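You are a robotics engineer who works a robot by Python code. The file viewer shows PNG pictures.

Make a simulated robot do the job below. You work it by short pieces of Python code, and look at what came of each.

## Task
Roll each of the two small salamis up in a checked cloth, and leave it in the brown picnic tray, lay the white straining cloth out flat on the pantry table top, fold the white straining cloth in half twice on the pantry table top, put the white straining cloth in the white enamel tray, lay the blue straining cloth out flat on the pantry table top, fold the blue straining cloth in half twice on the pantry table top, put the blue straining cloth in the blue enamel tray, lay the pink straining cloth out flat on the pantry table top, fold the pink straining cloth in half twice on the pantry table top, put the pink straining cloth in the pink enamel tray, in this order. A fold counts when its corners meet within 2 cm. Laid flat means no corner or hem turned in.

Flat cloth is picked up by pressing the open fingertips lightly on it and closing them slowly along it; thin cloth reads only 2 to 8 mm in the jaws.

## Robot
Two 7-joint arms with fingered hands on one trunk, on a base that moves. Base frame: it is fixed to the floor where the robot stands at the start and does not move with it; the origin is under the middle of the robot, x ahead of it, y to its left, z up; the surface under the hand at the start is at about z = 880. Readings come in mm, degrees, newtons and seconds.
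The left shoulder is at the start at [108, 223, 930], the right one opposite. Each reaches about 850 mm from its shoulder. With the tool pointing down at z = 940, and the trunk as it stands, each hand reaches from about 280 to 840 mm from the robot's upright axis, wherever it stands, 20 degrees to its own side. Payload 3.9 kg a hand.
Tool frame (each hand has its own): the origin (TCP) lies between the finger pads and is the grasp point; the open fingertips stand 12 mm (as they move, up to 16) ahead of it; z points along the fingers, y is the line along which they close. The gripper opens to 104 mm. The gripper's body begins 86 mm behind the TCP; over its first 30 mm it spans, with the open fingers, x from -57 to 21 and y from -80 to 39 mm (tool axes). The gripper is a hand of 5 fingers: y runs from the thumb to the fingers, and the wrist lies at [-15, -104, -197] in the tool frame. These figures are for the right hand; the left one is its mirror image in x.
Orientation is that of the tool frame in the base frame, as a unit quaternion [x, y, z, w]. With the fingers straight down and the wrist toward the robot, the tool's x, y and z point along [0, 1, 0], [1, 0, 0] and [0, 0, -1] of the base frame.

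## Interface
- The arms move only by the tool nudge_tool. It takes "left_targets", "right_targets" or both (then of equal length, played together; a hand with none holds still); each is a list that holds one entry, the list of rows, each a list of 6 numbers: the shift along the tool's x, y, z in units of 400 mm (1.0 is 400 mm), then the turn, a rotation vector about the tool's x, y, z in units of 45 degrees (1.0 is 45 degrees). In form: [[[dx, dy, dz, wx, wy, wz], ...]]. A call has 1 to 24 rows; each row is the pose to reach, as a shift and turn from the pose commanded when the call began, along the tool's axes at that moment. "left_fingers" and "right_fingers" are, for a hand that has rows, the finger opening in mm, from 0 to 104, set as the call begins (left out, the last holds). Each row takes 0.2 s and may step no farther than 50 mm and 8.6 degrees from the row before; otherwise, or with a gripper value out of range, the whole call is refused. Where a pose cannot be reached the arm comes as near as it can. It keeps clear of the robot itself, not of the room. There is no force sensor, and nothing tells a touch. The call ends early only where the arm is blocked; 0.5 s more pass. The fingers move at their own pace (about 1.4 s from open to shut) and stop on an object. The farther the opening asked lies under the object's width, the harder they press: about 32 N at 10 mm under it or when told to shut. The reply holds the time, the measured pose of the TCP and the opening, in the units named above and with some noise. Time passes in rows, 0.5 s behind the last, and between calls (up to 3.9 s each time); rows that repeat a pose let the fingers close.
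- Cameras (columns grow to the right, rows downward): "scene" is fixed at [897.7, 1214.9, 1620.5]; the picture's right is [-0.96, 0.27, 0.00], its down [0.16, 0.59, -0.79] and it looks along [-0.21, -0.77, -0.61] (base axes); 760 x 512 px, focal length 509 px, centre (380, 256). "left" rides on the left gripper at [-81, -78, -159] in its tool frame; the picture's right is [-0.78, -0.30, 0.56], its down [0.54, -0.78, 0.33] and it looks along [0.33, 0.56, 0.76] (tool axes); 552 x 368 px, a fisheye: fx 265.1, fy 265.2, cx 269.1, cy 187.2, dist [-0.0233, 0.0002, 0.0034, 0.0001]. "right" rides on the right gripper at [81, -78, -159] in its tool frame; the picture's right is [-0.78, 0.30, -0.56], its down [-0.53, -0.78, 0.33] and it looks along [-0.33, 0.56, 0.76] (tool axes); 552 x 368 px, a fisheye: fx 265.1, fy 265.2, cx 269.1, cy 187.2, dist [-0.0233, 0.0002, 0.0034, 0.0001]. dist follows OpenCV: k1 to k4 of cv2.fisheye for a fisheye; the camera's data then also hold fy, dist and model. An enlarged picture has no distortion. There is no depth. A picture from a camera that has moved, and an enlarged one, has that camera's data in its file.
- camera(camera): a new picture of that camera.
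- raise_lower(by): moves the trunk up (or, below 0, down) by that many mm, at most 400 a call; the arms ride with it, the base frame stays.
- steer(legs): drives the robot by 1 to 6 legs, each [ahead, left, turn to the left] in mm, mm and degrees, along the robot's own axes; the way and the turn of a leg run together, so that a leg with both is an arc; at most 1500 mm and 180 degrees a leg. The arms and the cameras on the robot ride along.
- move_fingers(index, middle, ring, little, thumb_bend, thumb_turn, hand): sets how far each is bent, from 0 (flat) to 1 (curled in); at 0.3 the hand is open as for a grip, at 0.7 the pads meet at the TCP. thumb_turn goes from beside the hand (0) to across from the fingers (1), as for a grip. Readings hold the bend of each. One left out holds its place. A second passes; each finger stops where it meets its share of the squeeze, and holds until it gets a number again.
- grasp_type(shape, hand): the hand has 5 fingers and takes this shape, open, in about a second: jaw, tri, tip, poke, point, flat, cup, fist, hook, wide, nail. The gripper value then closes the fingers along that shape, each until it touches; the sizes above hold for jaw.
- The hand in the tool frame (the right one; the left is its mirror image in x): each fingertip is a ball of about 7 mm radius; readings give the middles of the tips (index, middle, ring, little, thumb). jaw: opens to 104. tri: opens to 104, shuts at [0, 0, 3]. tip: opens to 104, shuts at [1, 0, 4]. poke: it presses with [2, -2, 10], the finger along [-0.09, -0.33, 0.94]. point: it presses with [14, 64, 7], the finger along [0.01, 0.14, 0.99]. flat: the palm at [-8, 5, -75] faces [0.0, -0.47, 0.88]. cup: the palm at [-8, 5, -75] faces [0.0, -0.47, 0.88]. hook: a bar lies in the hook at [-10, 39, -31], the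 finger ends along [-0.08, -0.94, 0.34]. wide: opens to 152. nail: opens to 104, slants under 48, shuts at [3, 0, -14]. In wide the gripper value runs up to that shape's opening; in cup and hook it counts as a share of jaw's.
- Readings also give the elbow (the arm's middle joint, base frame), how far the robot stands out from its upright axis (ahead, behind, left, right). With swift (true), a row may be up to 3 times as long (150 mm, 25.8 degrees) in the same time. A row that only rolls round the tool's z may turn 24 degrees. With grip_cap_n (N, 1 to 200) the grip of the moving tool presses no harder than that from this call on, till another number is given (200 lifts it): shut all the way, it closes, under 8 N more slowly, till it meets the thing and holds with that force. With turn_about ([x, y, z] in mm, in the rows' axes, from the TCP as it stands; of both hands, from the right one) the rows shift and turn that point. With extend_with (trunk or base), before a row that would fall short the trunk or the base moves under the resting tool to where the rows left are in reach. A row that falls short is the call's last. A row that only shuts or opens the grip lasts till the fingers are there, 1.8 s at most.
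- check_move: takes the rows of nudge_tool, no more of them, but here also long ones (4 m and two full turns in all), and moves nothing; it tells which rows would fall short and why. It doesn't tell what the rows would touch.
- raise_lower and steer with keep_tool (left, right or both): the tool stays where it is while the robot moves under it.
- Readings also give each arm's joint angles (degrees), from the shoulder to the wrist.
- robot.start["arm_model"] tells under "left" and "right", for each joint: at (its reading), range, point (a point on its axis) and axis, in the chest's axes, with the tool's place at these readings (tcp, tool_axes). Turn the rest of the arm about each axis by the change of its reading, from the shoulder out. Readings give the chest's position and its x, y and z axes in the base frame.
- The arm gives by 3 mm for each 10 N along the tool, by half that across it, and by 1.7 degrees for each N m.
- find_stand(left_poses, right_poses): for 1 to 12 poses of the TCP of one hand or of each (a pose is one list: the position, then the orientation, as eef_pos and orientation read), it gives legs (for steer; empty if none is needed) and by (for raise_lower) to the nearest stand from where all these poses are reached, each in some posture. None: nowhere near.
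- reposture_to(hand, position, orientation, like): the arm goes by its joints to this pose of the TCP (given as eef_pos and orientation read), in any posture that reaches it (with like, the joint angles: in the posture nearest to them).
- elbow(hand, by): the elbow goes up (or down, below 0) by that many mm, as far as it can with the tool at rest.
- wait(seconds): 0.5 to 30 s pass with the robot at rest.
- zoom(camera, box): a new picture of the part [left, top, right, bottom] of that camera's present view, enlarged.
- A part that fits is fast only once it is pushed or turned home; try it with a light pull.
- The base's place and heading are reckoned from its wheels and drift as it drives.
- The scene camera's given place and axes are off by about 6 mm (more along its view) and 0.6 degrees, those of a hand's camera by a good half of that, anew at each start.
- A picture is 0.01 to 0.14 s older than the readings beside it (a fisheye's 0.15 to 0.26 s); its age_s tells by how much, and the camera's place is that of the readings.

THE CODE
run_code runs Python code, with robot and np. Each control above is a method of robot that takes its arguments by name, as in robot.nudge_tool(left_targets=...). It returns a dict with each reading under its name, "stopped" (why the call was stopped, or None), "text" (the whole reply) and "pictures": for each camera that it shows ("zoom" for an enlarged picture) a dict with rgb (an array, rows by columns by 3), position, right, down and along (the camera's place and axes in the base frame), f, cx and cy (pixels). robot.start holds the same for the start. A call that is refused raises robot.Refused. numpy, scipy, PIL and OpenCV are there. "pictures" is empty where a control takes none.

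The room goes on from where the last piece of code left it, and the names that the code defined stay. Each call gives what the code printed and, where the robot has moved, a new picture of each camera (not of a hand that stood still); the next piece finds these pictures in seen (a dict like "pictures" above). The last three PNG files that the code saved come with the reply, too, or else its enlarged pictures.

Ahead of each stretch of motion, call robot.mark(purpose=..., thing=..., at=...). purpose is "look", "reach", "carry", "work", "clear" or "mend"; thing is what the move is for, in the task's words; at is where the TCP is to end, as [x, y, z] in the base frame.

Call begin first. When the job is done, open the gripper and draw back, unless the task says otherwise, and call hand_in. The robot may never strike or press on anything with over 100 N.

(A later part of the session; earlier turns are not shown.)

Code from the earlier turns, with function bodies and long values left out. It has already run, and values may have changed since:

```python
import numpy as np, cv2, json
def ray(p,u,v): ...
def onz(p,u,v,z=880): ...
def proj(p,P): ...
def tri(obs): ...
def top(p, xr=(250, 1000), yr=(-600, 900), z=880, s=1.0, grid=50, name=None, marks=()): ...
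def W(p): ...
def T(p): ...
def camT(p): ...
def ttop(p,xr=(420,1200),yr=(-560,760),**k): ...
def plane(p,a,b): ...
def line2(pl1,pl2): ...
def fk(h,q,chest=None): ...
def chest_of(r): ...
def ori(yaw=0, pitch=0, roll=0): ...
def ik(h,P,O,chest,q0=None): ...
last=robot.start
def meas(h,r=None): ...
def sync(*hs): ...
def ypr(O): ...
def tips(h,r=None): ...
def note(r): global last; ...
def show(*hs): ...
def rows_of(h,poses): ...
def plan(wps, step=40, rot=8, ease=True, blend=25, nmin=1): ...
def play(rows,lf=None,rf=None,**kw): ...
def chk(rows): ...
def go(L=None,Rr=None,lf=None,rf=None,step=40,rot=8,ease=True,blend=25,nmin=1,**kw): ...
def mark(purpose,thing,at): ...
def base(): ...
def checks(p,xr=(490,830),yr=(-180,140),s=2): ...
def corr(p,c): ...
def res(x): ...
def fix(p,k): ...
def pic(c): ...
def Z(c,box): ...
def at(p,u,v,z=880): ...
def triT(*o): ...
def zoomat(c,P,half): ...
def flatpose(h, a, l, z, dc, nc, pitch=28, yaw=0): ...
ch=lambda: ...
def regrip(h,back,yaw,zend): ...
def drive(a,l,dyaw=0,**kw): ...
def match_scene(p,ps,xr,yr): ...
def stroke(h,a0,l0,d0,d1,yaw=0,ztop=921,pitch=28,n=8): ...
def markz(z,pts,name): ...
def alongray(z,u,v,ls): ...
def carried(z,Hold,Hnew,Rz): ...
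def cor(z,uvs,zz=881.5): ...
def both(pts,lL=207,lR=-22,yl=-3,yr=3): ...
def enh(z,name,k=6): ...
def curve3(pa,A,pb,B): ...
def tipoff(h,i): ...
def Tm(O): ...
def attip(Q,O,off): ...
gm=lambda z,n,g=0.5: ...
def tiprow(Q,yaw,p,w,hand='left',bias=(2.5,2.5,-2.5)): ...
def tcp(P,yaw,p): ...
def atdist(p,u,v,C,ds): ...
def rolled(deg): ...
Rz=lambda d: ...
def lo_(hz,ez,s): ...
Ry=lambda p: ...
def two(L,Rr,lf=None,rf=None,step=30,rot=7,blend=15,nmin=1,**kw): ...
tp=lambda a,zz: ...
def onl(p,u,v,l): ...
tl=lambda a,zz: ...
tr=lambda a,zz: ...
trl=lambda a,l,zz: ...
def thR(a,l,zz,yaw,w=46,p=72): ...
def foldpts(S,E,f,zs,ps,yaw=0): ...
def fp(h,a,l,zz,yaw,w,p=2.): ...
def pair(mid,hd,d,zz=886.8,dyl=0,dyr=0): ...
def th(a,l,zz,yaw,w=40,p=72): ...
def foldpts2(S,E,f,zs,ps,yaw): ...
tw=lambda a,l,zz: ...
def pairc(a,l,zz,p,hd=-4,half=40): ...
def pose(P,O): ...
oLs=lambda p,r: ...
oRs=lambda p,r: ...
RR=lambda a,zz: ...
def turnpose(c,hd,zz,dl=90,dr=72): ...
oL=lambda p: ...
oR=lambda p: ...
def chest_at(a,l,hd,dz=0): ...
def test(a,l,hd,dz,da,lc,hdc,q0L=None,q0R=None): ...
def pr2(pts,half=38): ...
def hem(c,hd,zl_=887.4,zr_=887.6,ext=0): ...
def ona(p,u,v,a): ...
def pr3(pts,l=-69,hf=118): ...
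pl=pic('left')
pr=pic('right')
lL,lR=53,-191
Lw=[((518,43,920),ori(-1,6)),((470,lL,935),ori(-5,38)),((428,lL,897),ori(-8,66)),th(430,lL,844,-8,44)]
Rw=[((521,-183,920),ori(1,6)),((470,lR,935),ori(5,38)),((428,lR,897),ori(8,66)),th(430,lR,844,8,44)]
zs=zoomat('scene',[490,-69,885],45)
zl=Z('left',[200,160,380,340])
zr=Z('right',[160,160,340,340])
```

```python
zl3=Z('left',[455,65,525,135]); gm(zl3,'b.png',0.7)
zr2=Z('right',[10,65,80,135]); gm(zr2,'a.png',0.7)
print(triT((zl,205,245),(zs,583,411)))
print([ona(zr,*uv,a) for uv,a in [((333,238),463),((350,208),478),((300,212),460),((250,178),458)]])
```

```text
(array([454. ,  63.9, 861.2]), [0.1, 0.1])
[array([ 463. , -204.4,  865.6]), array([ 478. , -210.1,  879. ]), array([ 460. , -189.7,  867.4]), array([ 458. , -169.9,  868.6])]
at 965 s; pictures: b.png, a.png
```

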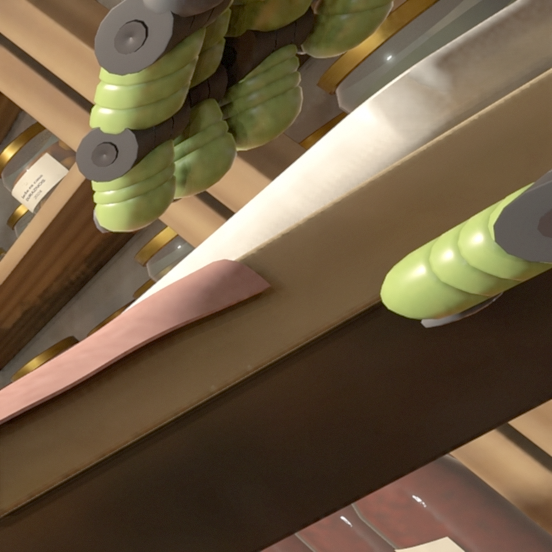

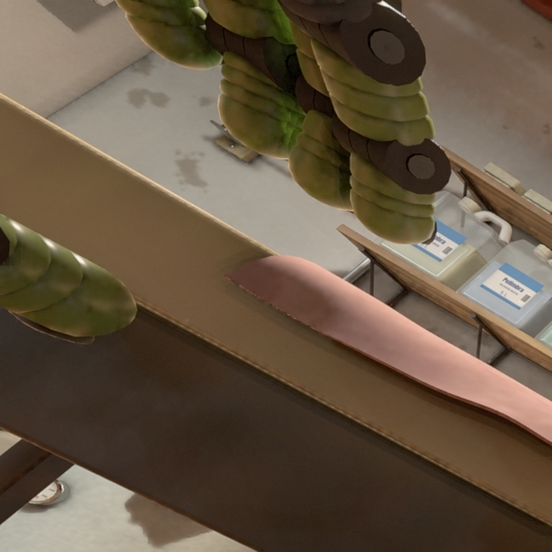

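```python
print(triT((zl,205,245),(zr2,224,277)), triT((zl,187,201),(zr2,277,256)))
print(triT((zr,333,238),(zl3,271,287)), triT((zr,350,204),(zl3,237,260)))
```

```text
(array([458.1,  65.2, 862.5]), [0.9, 0.9]) (array([461. ,  64.6, 876.2]), [0.9, 0.9])
(array([ 467. , -205.7,  865.2]), [0.8, 0.8]) (array([ 466.8, -205.6,  877. ]), [1.5, 1.5])
at 965 s; pictures: none, as the robot has not moved
```

```python
lL,lR=50,-189
BL=np.array([3.9,9.5,0]); BR=np.array([3.7,3.4,1])
two([th(463,lL,848,-8,44),th(464,lL,866,-8,44)],[th(467,lR,848,8,44),th(467.5,lR,867,8,44)],step=14,blend=4)
show(); print(tips('left').round(1)); print(tips('right').round(1))
zs=zoomat('scene',[490,-69,885],45); gm(zs,'c.png',0.8)
zl=Z('left',[220,190,340,310]); zr=Z('right',[200,190,320,310]); gm(zl,'a.png',0.6); gm(zr,'b.png',0.6)
```

```text
left P [470.6  48.8 896.1] ypr [-8.7 71.6  1. ] err [4.5 9.1 1.1] w 42.9 elb [ 257.  357. 1016.] q [38, 46, -110, 113, -84, -93, 117]
right P [ 472.3 -189.3  896.9] ypr [ 7.8 72.   0. ] err [2.5 2.3 1.9] w 42.8 elb [ 247. -512.  982.] q [30, 41, -100, 112, -86, -89, 112]
[[481.7  41.  922.3]
 [485.5  56.7 922.4]
 [484.   74.5 924.9]
 [474.8  90.3 930.2]
 [464.2  50.1 866.3]]
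[[ 484.3 -181.8  923. ]
 [ 486.5 -198.8  923.4]
 [ 485.8 -214.3  924.4]
 [ 476.9 -232.4  930.3]
 [ 466.1 -190.3  867.5]]
at 967 s; pictures: scene, right, left, c.png, a.png, b.png
```

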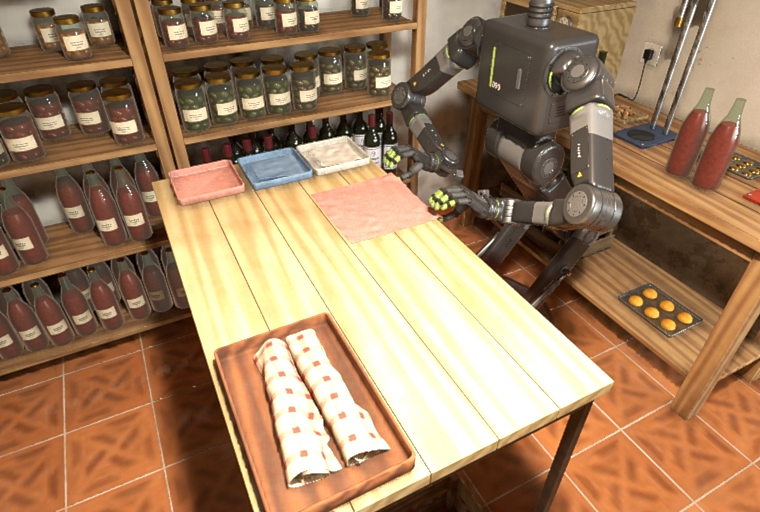

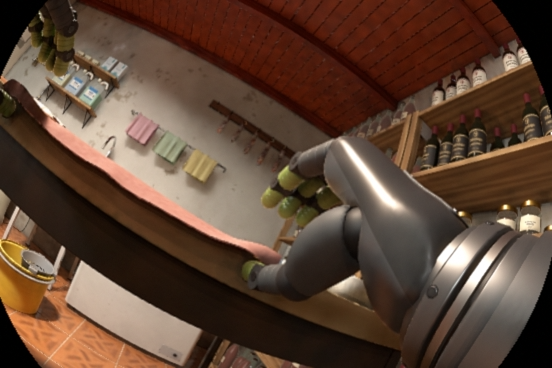

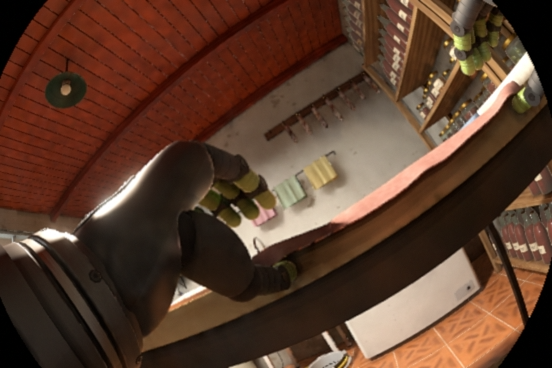

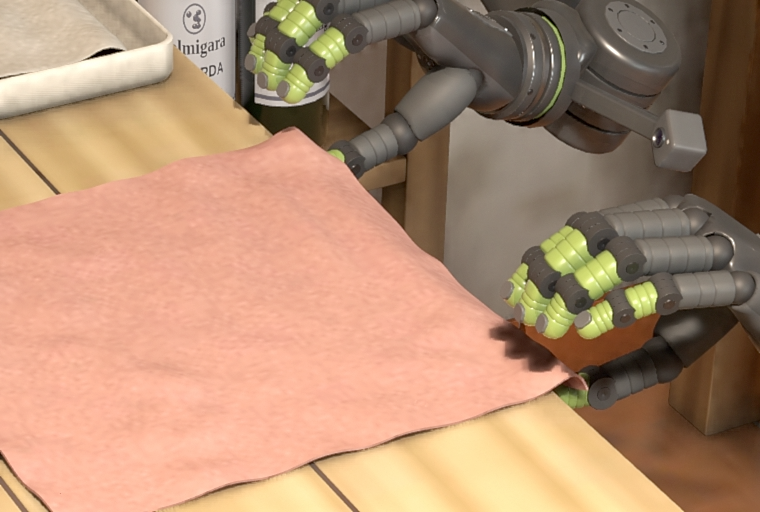

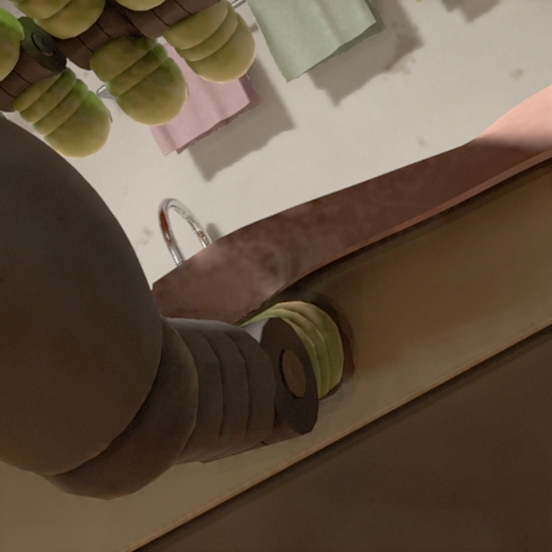

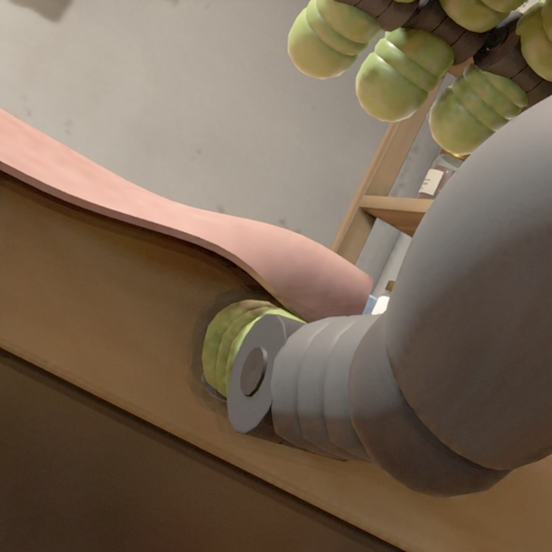

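```python
BL=np.array([4.5,9.3,1]); BR=np.array([2.8,2.3,1.9])
two([((465.5,49,893),ori(-8,72))],[((468,-189,894),ori(8,72))],lf=0,rf=0,nmin=3,grip_cap_n=14)
show(); print(tips('left').round(1)); print(tips('right').round(1))
zs=zoomat('scene',[600,-69,885],55); gm(zs,'c.png',0.8)
zl=Z('left',[220,180,340,300]); zr=Z('right',[200,180,320,300]); gm(zl,'a.png',0.6); gm(zr,'b.png',0.6)
```

```text
left P [464.6  50.8 891.5] ypr [-8.7 71.6  1. ] err [ 3.6 11.1 -0.5] w 11.7 elb [ 258.  358. 1014.] q [39, 46, -112, 113, -85, -94, 117]
right P [ 469.3 -189.9  894.6] ypr [ 7.7 72.1 -0. ] err [4.1 1.4 2.5] w 16.8 elb [ 244. -512.  980.] q [30, 41, -100, 112, -87, -89, 112]
[[472.   43.5 902.6]
 [473.8  59.8 902.6]
 [473.1  77.7 904.5]
 [465.9  93.9 914.6]
 [462.4  50.2 875.8]]
[[ 476.6 -183.   907.7]
 [ 477.8 -200.4  904.8]
 [ 477.3 -216.1  905.1]
 [ 469.3 -233.7  915.7]
 [ 466.7 -190.1  878.1]]
at 969 s; pictures: scene, right, left, c.png, a.png, b.png
```

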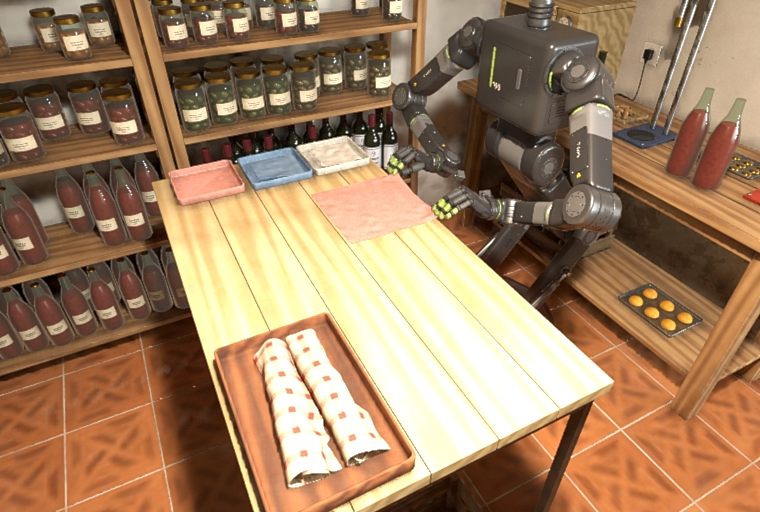

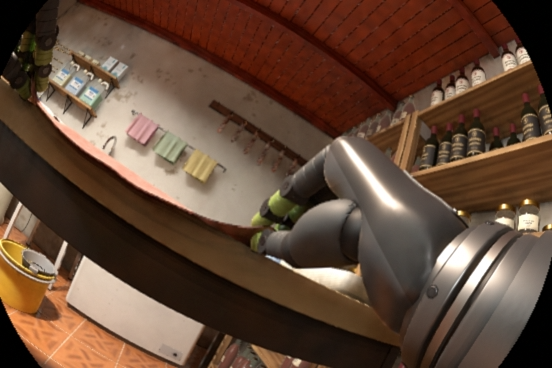

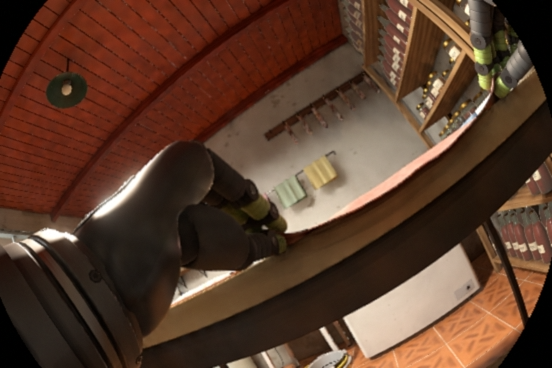

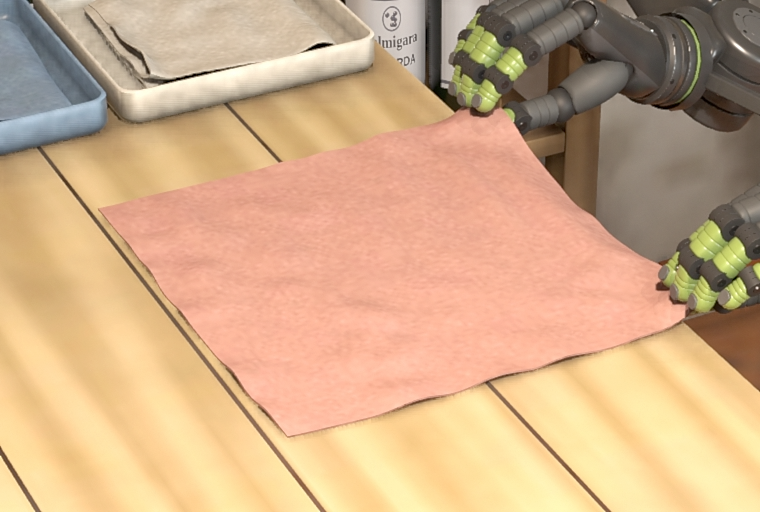

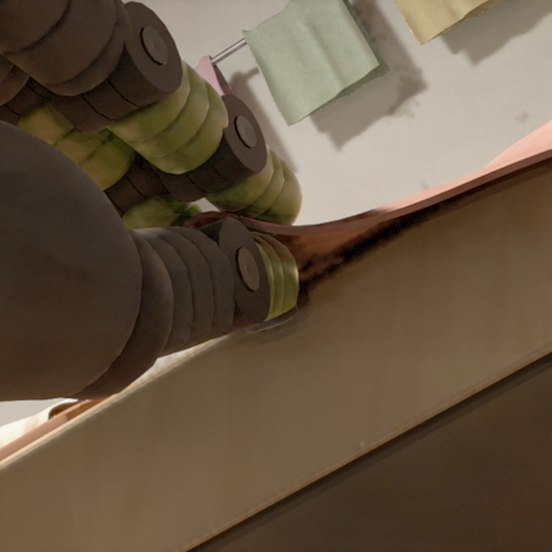

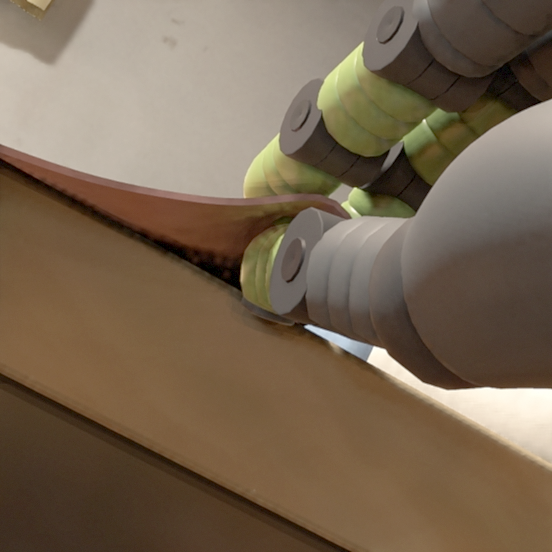

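```python
r=robot.camera(camera='scene'); print({k:r[k] for k in r if 'width' in k or 'fingertips' in k})
F=cor(zs,[(99,209),(289,436)],882); print(F)
BL=np.array([3.5,9,-1]); BR=np.array([3,1.8,2.3])
SL,SR=(464.6,50.5),(469.3,-189.5)
EL,ER=(706.5,46.5),(711,-188)
f=[.02,.18,.46,.75,.86]; zz_=[915,954,966,941,926]; ps=[62,38,8,-10,-15]
mark('work','pink straining cloth',[709,-70,903])
two(foldpts2(SL,EL,f,zz_,ps,-8),foldpts2(SR,ER,f,zz_,ps,8),step=22,blend=10)
show(); print(tips('left').round(1)); print(tips('right').round(1))
zs=zoomat('scene',[660,-69,890],50); gm(zs,'c.png',0.8)
```

```text
{}
[[ 726.7 -199.7]
 [ 720.4   67.5]]
left P [672.5  44.6 925.8] ypr [ -1.3 -15.   -6.9] err [ 3.4  6.6 -1.2] w 0.1 elb [ 401.  295. 1165.] q [82, 32, -87, 79, 70, -66, 50]
right P [ 679.1 -189.   926.7] ypr [  0.3 -14.6   8.2] err [4.9 1.  3. ] w 0.0 elb [ 403. -442. 1115.] q [71, 27, -69, 78, 59, -76, 49]
[[676.5  38.6 920.7]
 [675.1  55.4 917.8]
 [673.   72.1 921.8]
 [679.   88.1 931.9]
 [669.8  46.1 923.5]]
[[ 684.  -182.1  921.5]
 [ 680.4 -198.3  920.1]
 [ 679.4 -215.7  923. ]
 [ 684.9 -232.5  933.2]
 [ 673.4 -187.5  924.1]]
at 973 s; pictures: scene, right, left, c.png
```

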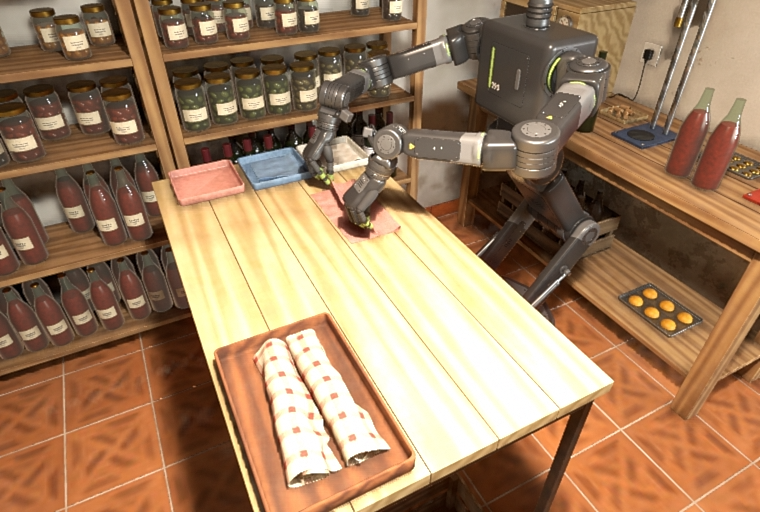

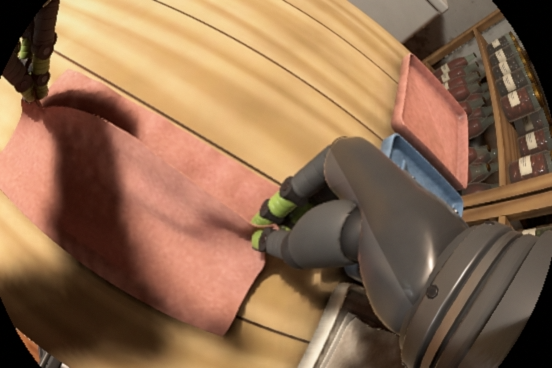

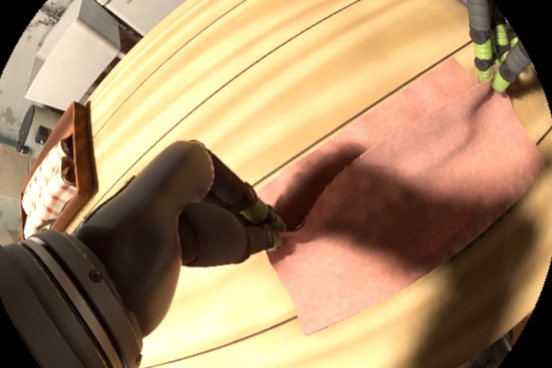

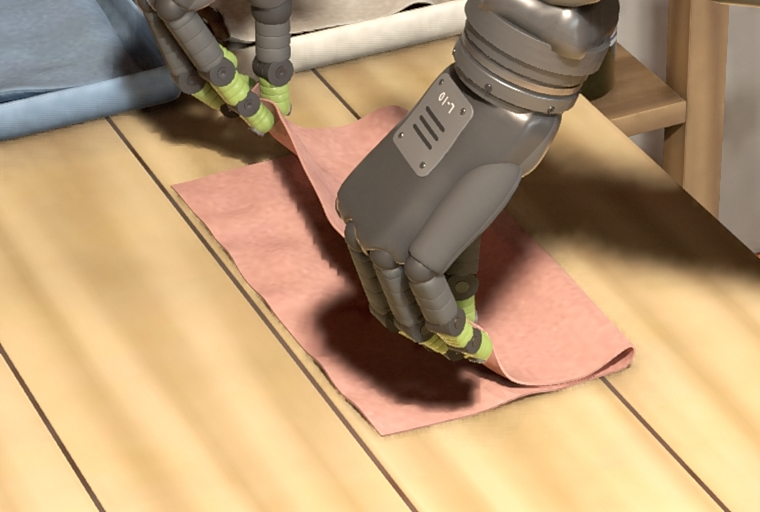

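```python
pl=pic('left');pr=pic('right')
print(cor(zs,[(172,186),(382,435),(632,360)],882))
print('Lcam',cor(pl,[(452,57),(305,335),(262,187)],882),'Rcam',cor(pr,[(68,68),(223,335),(278,180)],882))
zl=Z('left',[220,160,340,280]); zr=Z('right',[200,160,320,280]); gm(zl,'a.png',0.6); gm(zr,'b.png',0.6)
z3=Z('right',[0,50,100,150]); gm(z3,'c.png',0.6)
```

```text
[[ 727.7 -199.3]
 [ 720.6   67.4]
 [ 582.6   65.5]]
Lcam [[ 731.9 -200. ]
 [ 583.4   73.8]
 [ 725.6   43.7]] Rcam [[ 724.3   64.3]
 [ 586.4 -209.3]
 [ 738.6 -190.3]]
at 973 s; pictures: a.png, b.png, c.png
```

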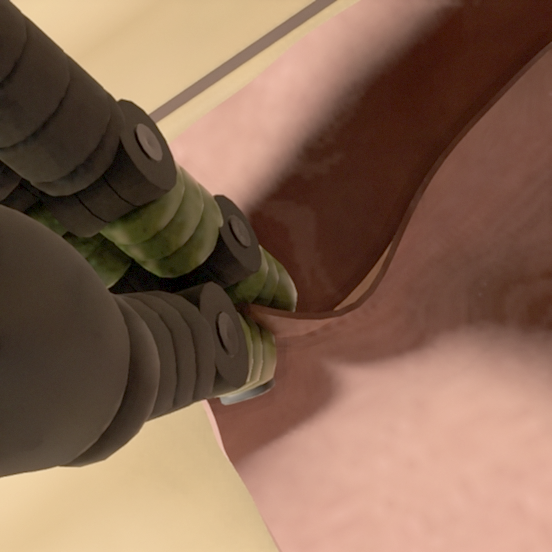

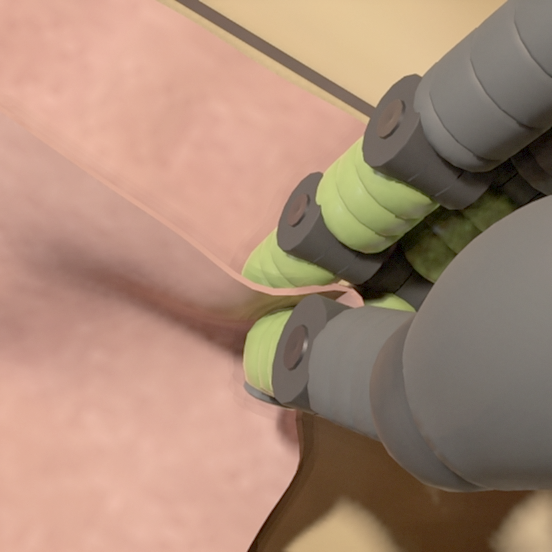

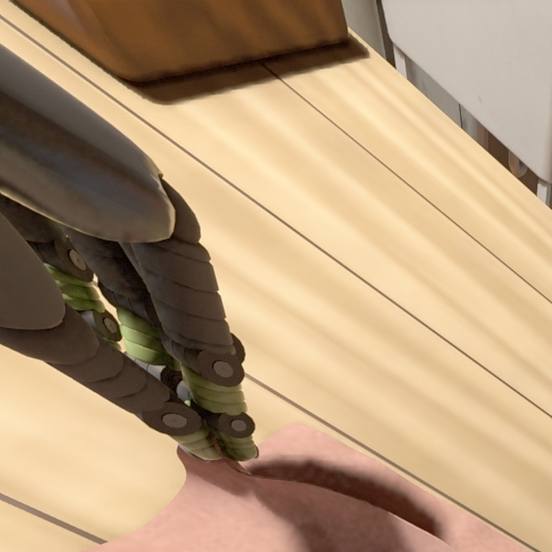

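```python
BL=np.array([3.4,6.3,-1.8]); BR=np.array([4.5,1,3])
EL,ER=np.array([704.5,49.]),np.array([712.5,-185.5])
def foldend(EL,ER,z0,z1,yaw):
    OL=lambda p:Ry(p-72)@ori(-yaw,72); OR=lambda p:Ry(p-72)@ori(yaw,72)
    return OL,OR
OLf,ORf=foldend(EL,ER,903,899.5,8)
two([(np.r_[EL-[10,0],912],OLf(-17)),(np.r_[EL,903],OLf(-18))],[(np.r_[ER-[10,0],912],ORf(-17)),(np.r_[ER,903],ORf(-18))],step=16,blend=5)
show()
zs=zoomat('scene',[660,-69,890],50); gm(zs,'c.png',0.8)
```

```text
left P [705.4  49.  905.1] ypr [ -0.9 -18.   -6.7] err [4.3 6.3 0.3] w 0.1 elb [ 416.  261. 1155.] q [80, 26, -86, 64, 74, -66, 40]
right P [ 712.  -186.3  901.4] ypr [ -0.4 -17.7   8.2] err [4.  0.2 1.4] w 0.0 elb [ 418. -406. 1116.] q [72, 19, -70, 60, 62, -72, 40]
at 975 s; pictures: scene, right, left, c.png
```

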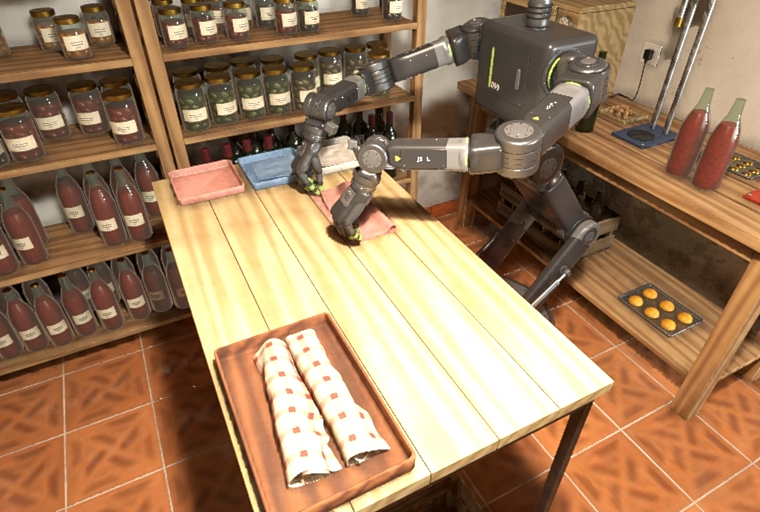

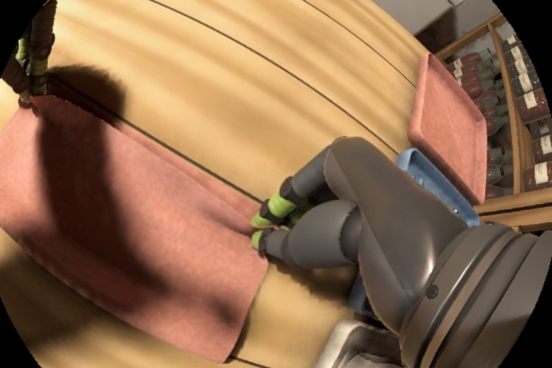

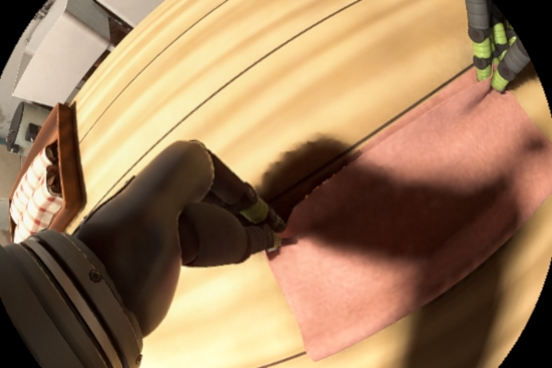

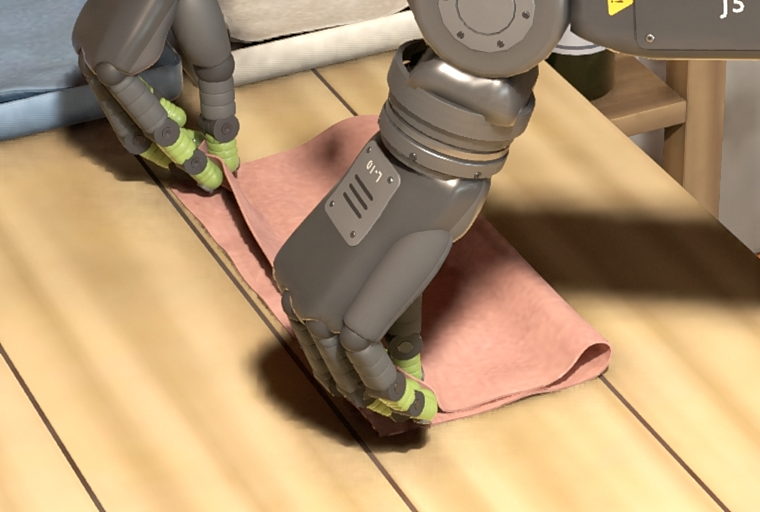

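```python
BL=np.array([4,6.3,-0.8]); BR=np.array([4,0.2,1.6])
mark('clear','pink straining cloth',[755,-68,945])
two([(np.r_[EL,903],OLf(-18))],[(np.r_[ER,903],ORf(-18))],lf=22,rf=22,nmin=2)
Lw=[(np.r_[EL+[20,0],901],OLf(-10)),(np.r_[EL+[47,0],899.5],OLf(-3)),(np.r_[EL+[50,0],945],OLf(2))]
Rw=[(np.r_[ER+[20,0],901],ORf(-10)),(np.r_[ER+[47,0],899.5],ORf(-3)),(np.r_[ER+[50,0],945],ORf(2))]
two(Lw,Rw,step=16,blend=5)
show()
zs=zoomat('scene',[660,-69,890],50); gm(zs,'c.png',0.8)
zl=Z('left',[230,190,400,360]); zr=Z('right',[130,190,300,360]); gm(zl,'a.png',0.6); gm(zr,'b.png',0.6)
```

```text
left P [755.2  48.4 945.8] ypr [-3.3  2.3 -6.3] err [ 4.7  5.7 -0. ] w 22.3 elb [ 406.  280. 1164.] q [82, 30, -87, 73, 58, -53, 51]
right P [ 762.3 -185.9  946.5] ypr [2.5 2.2 7.6] err [ 3.8 -0.2  3.1] w 23.0 elb [ 416. -422. 1120.] q [73, 23, -71, 69, 48, -61, 48]
at 978 s; pictures: scene, right, left, c.png, a.png, b.png
```

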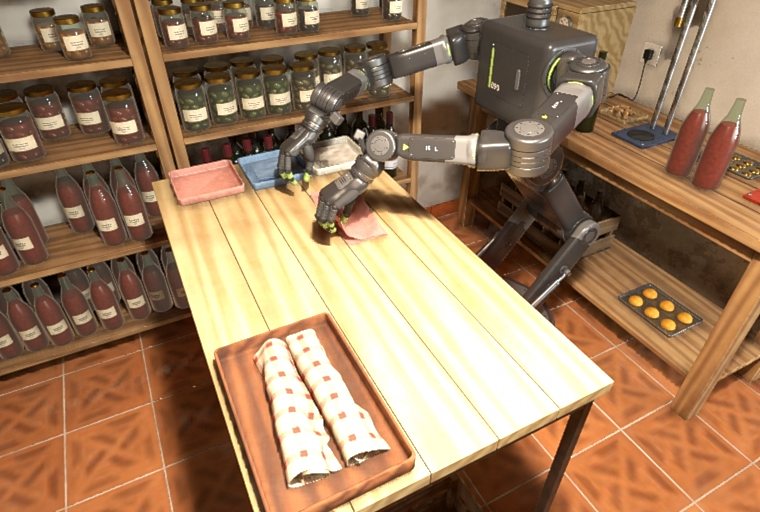

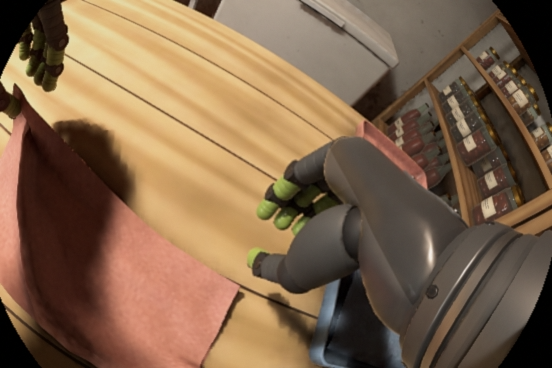

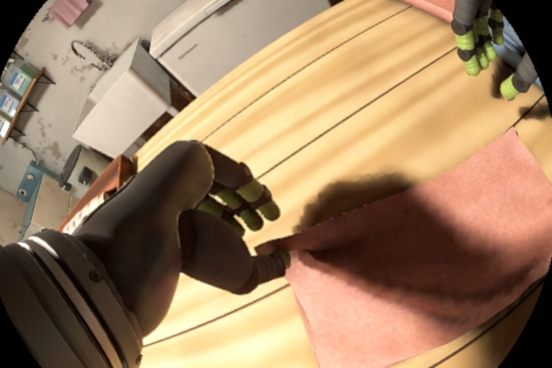

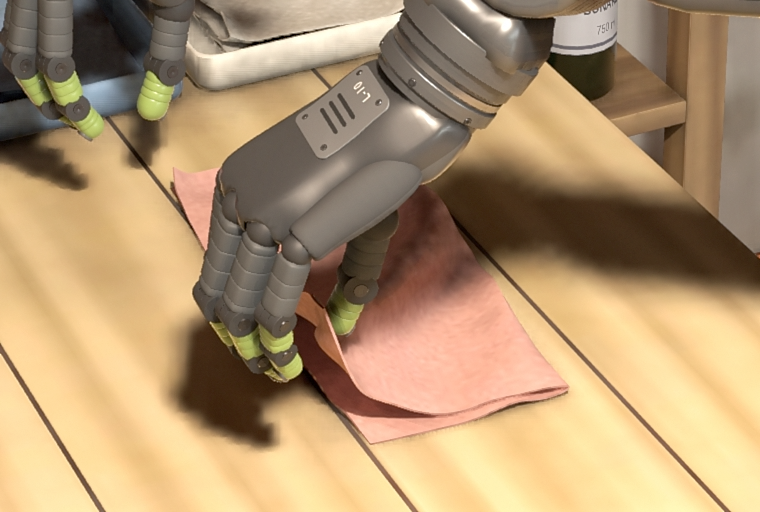

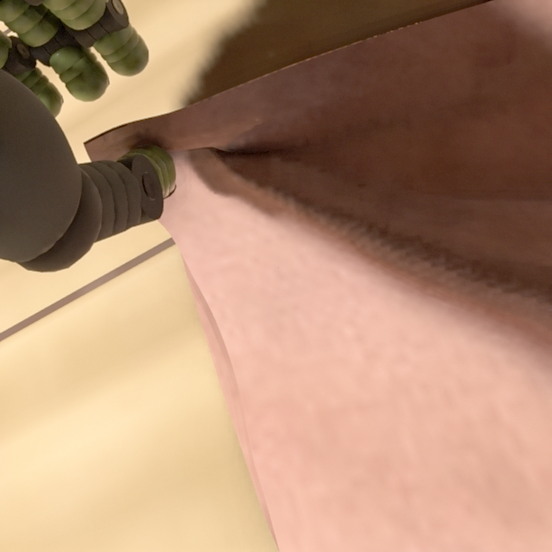

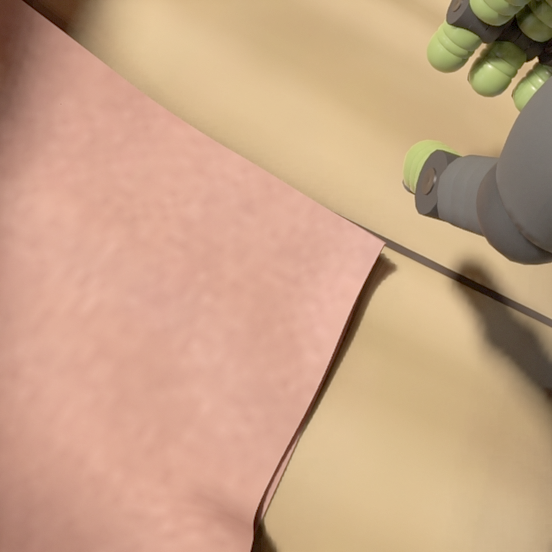

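```python
zl=Z('left',[245,220,325,300]); gm(zl,'a.png',0.6)
zr=Z('right',[0,70,60,130]); gm(zr,'b.png',0.6)
z2=zoomat('scene',[735,50,935],12); gm(z2,'c.png',0.8)
print(tips('left').round(1), last['left_bend'])
```

```text
[[773.5  41.1 943.3]
 [774.3  58.  940.9]
 [774.7  75.9 943. ]
 [777.2  92.  953.5]
 [736.2  49.  941.4]] [0.61, 0.61, 0.62, 0.61, 0.61, 1.0]
at 978 s; pictures: a.png, b.png, c.png
```

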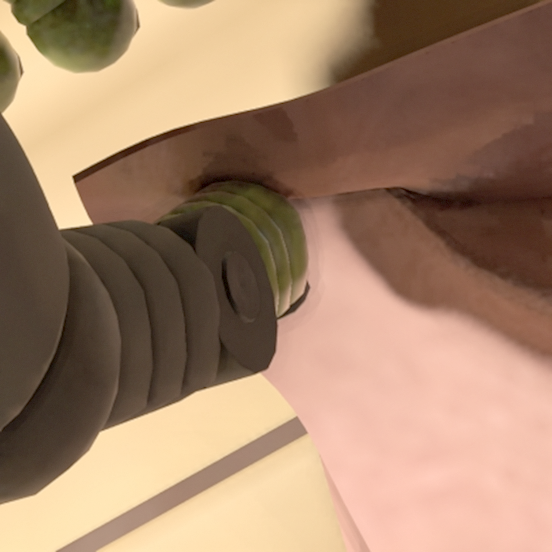

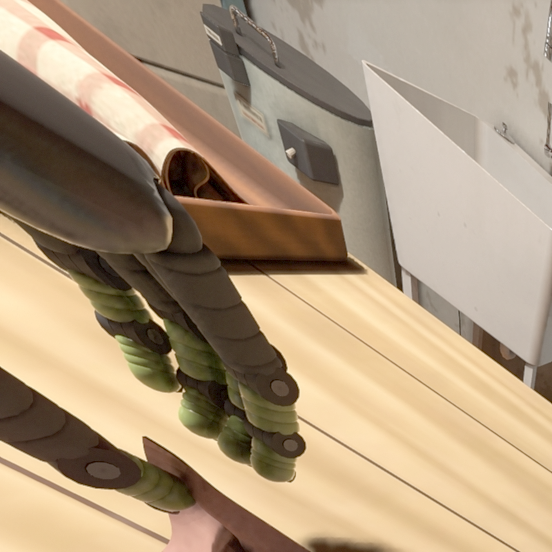

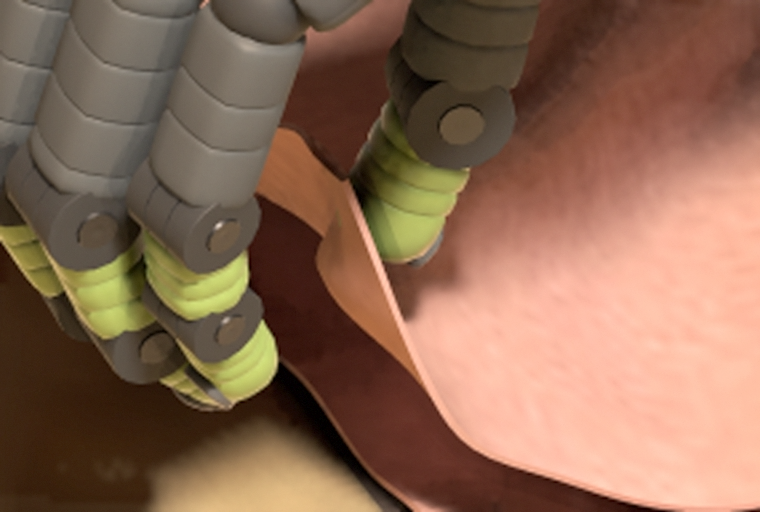

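```python
print(cor(zs,[(567,392),(372,443),(174,168)],882))
pl=pic('left');pr=pic('right')
print('Lcam',cor(pl,[(514,128)],884),'Rcam',cor(pr,[(239,287)],884))
print(triT((zl,73,177),(zr,144,436)), triT((zl,73,177),(z2,349,181)))
z3=Z('right',[205,255,275,325]); gm(z3,'a.png',0.7)
z4=Z('left',[480,95,550,165]); gm(z4,'b.png',0.7)
z5=zoomat('scene',[660,55,890],22); gm(z5,'c.png',0.8)
```

```text
[[ 624.5   75.6]
 [ 727.5   71.2]
 [ 719.7 -217.4]]
Lcam [[ 732.7 -205.6]] Rcam [[ 734.1 -200.3]]
(array([747. ,  59.6, 955.3]), [0.4, 0.4]) (array([744.4,  59.3, 957. ]), [1.3, 1.3])
at 978 s; pictures: a.png, b.png, c.png
```

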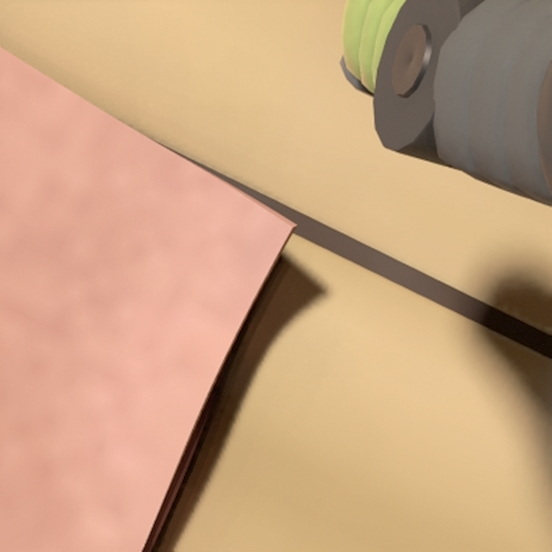

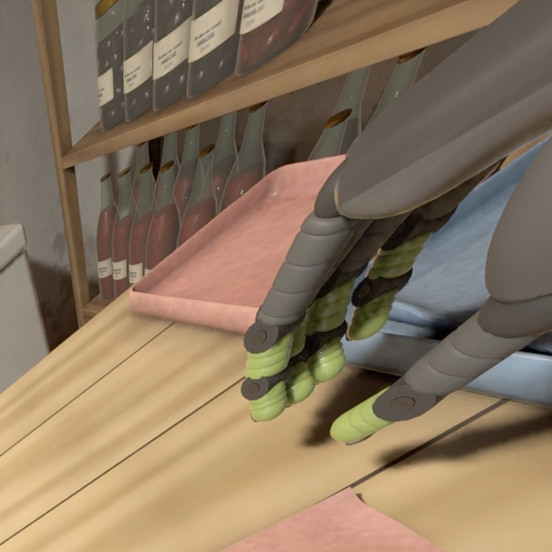

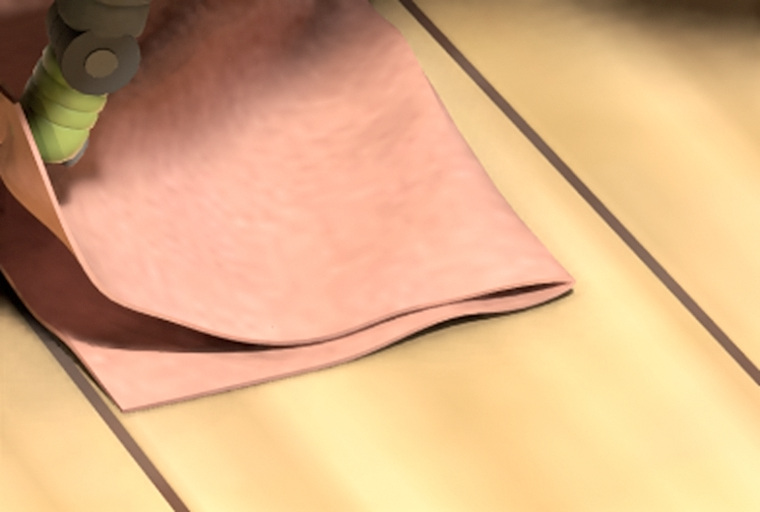

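```python
print('scene',cor(zs,[(567,388),(530,330),(500,280),(470,240),(443,200)],886))
zl=Z('left',[330,200,552,368]); gm(zl,'a.png',0.7)
zr=Z('right',[0,180,230,368]); gm(zr,'b.png',0.7)
```

```text
scene [[ 625.6   77.6]
 [ 618.6   23.6]
 [ 611.4  -25.4]
 [ 608.1  -68. ]
 [ 603.2 -111.9]]
at 978 s; pictures: a.png, b.png
```

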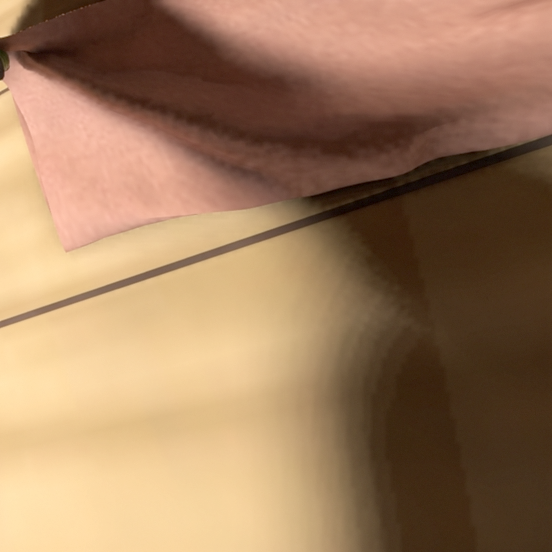

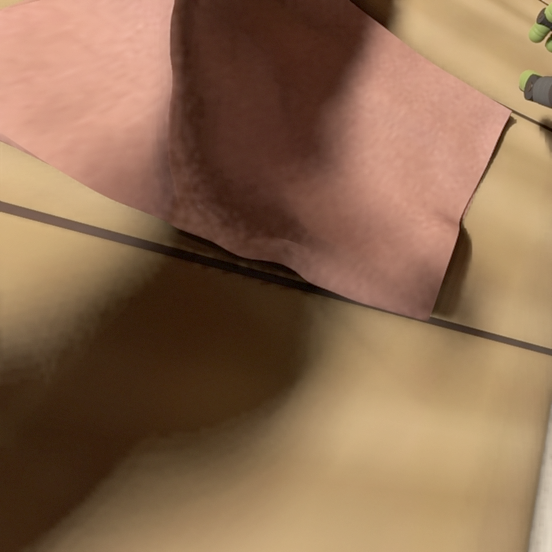

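```python
BL=np.array([4.3,5.7,-0.5]); BR=np.array([3.8,0,2.5])
def thp(a,l,zz,yaw,w,p):
    O=ori(yaw,p); return (np.array([a,l,zz])-O@np.array([0,-(w/2+7.5),3.0]),O)
Pp,Op=thp(720,-192,888.6,16,22,7)
mark('mend','pink straining cloth',[585,-16,978])
two([((745,46,948),OLf(2)),((738,44,952),OLf(2))],[(Pp+[0,0,18],Op),(Pp,Op)],lf=0,step=18,blend=4,grip_cap_n=10,nmin=4)
show(); print(tips('right').round(1))
two([((715,24,987),OLf(2)),((660,0,1010),OLf(8)),((615,-11,1002),OLf(16)),((585,-16,978),OLf(24)),((572,-20,964),OLf(28))],None,step=18,blend=10)
show()
zs=zoomat('scene',[640,-40,920],50); gm(zs,'c.png',0.8)
```

```text
left P [739.2  44.5 952.4] ypr [-3.3  2.3 -6.3] err [ 5.5  6.2 -0.1] w 0.0 elb [ 403.  290. 1169.] q [83, 32, -88, 78, 57, -55, 55]
right P [ 737.4 -186.   896.1] ypr [15.3  7.  -0. ] err [3.9 1.1 4.8] w 23.4 elb [ 396. -445. 1094.] q [67, 27, -75, 76, 42, -52, 41]
[[ 753.8 -175.2  894.4]
 [ 758.  -191.8  894.4]
 [ 762.7 -207.3  898.4]
 [ 766.1 -221.3  910.3]
 [ 719.5 -191.1  891.7]]
left P [570.6 -17.5 962.1] ypr [-6.2 27.8 -4.5] err [ 2.9  8.2 -2.4] w 0.0 elb [ 367.  326. 1124.] q [73, 39, -97, 127, 2, -80, 96]
right P [ 737.4 -187.6  897.5] ypr [15.6  7.1 -0.1] err [ 3.9 -0.5  6.2] w 20.6 elb [ 398. -442. 1097.] q [68, 27, -75, 76, 42, -52, 41]
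at 984 s; pictures: scene, right, left, c.png
```

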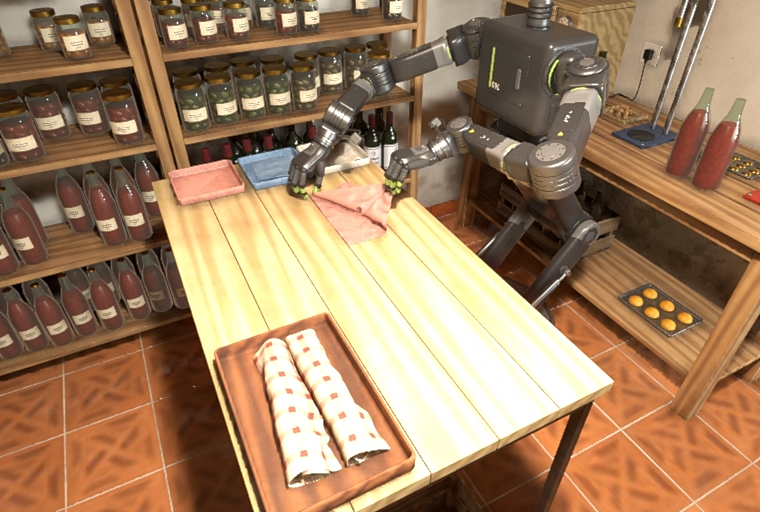

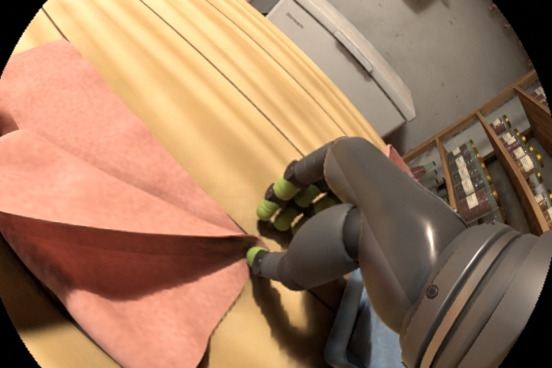

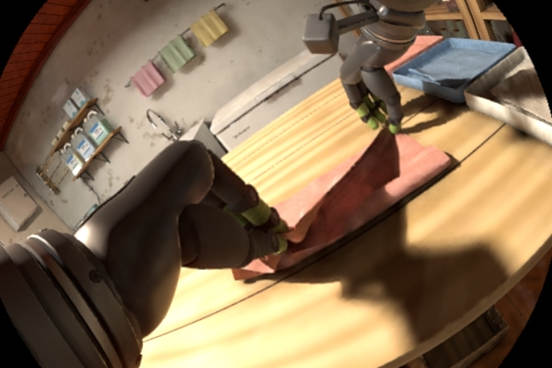

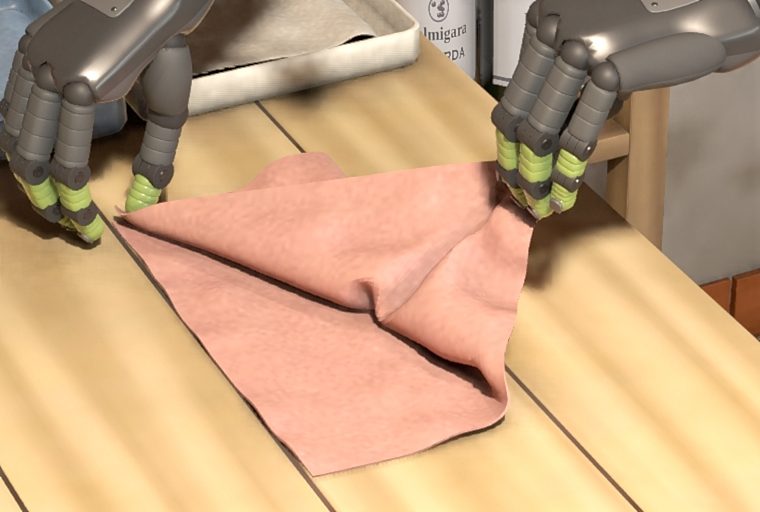

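```python
print(cor(zs,[(313,475),(420,447),(485,428),(505,412),(378,321),(115,222)],883))
z5=zoomat('scene',[640,40,900],25); gm(z5,'c.png',0.8)
zr=Z('right',[205,205,295,295]); gm(zr,'b.png',0.7)
zl=Z('left',[215,200,335,320]); gm(zl,'a.png',0.7)
```

```text
[[ 728.9   71.8]
 [ 673.1   74.1]
 [ 637.6   74.1]
 [ 622.5   66.3]
 [ 643.2  -37.4]
 [ 729.7 -194. ]]
at 984 s; pictures: c.png, b.png, a.png
```

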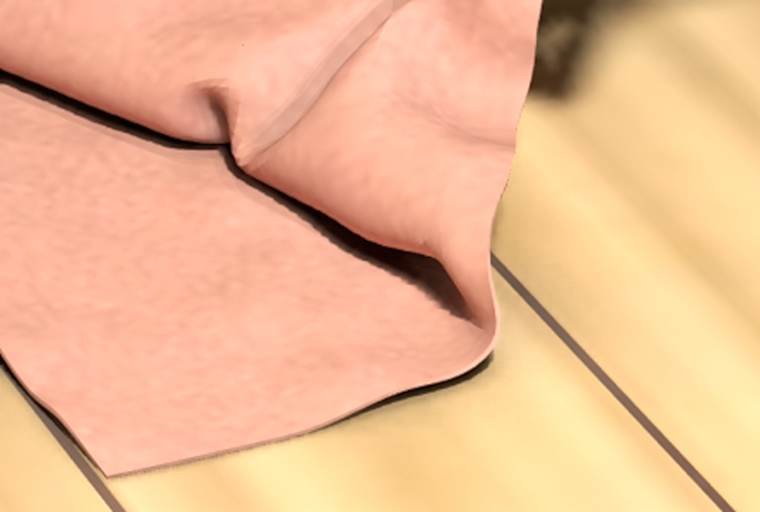

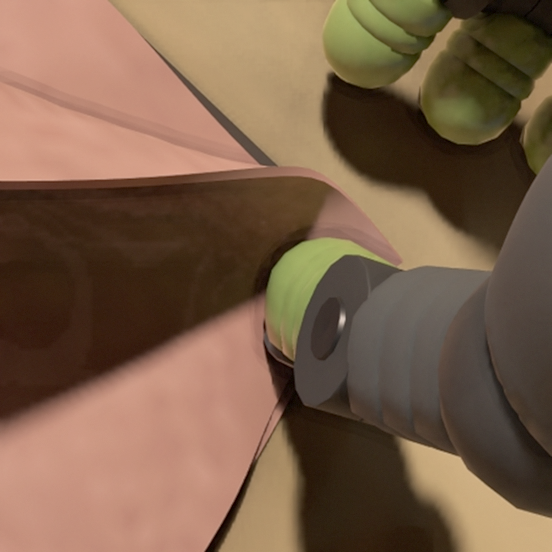

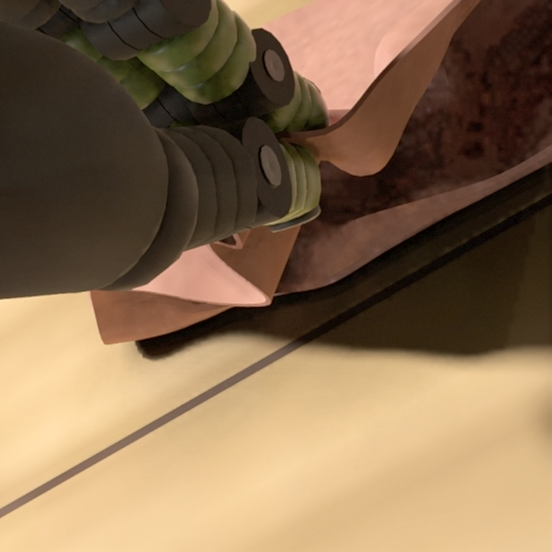

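```python
z5=zoomat('scene',[728,-190,895],10); gm(z5,'c.png',0.8)
z4=Z('left',[360,100,420,160]); gm(z4,'a.png',0.7)
print(tips('right').round(1))
```

```text
[[ 753.8 -176.8  895.8]
 [ 758.  -193.4  895.9]
 [ 762.8 -208.8  899.9]
 [ 766.2 -222.8  911.8]
 [ 719.5 -192.8  893.1]]
at 984 s; pictures: c.png, a.png
```

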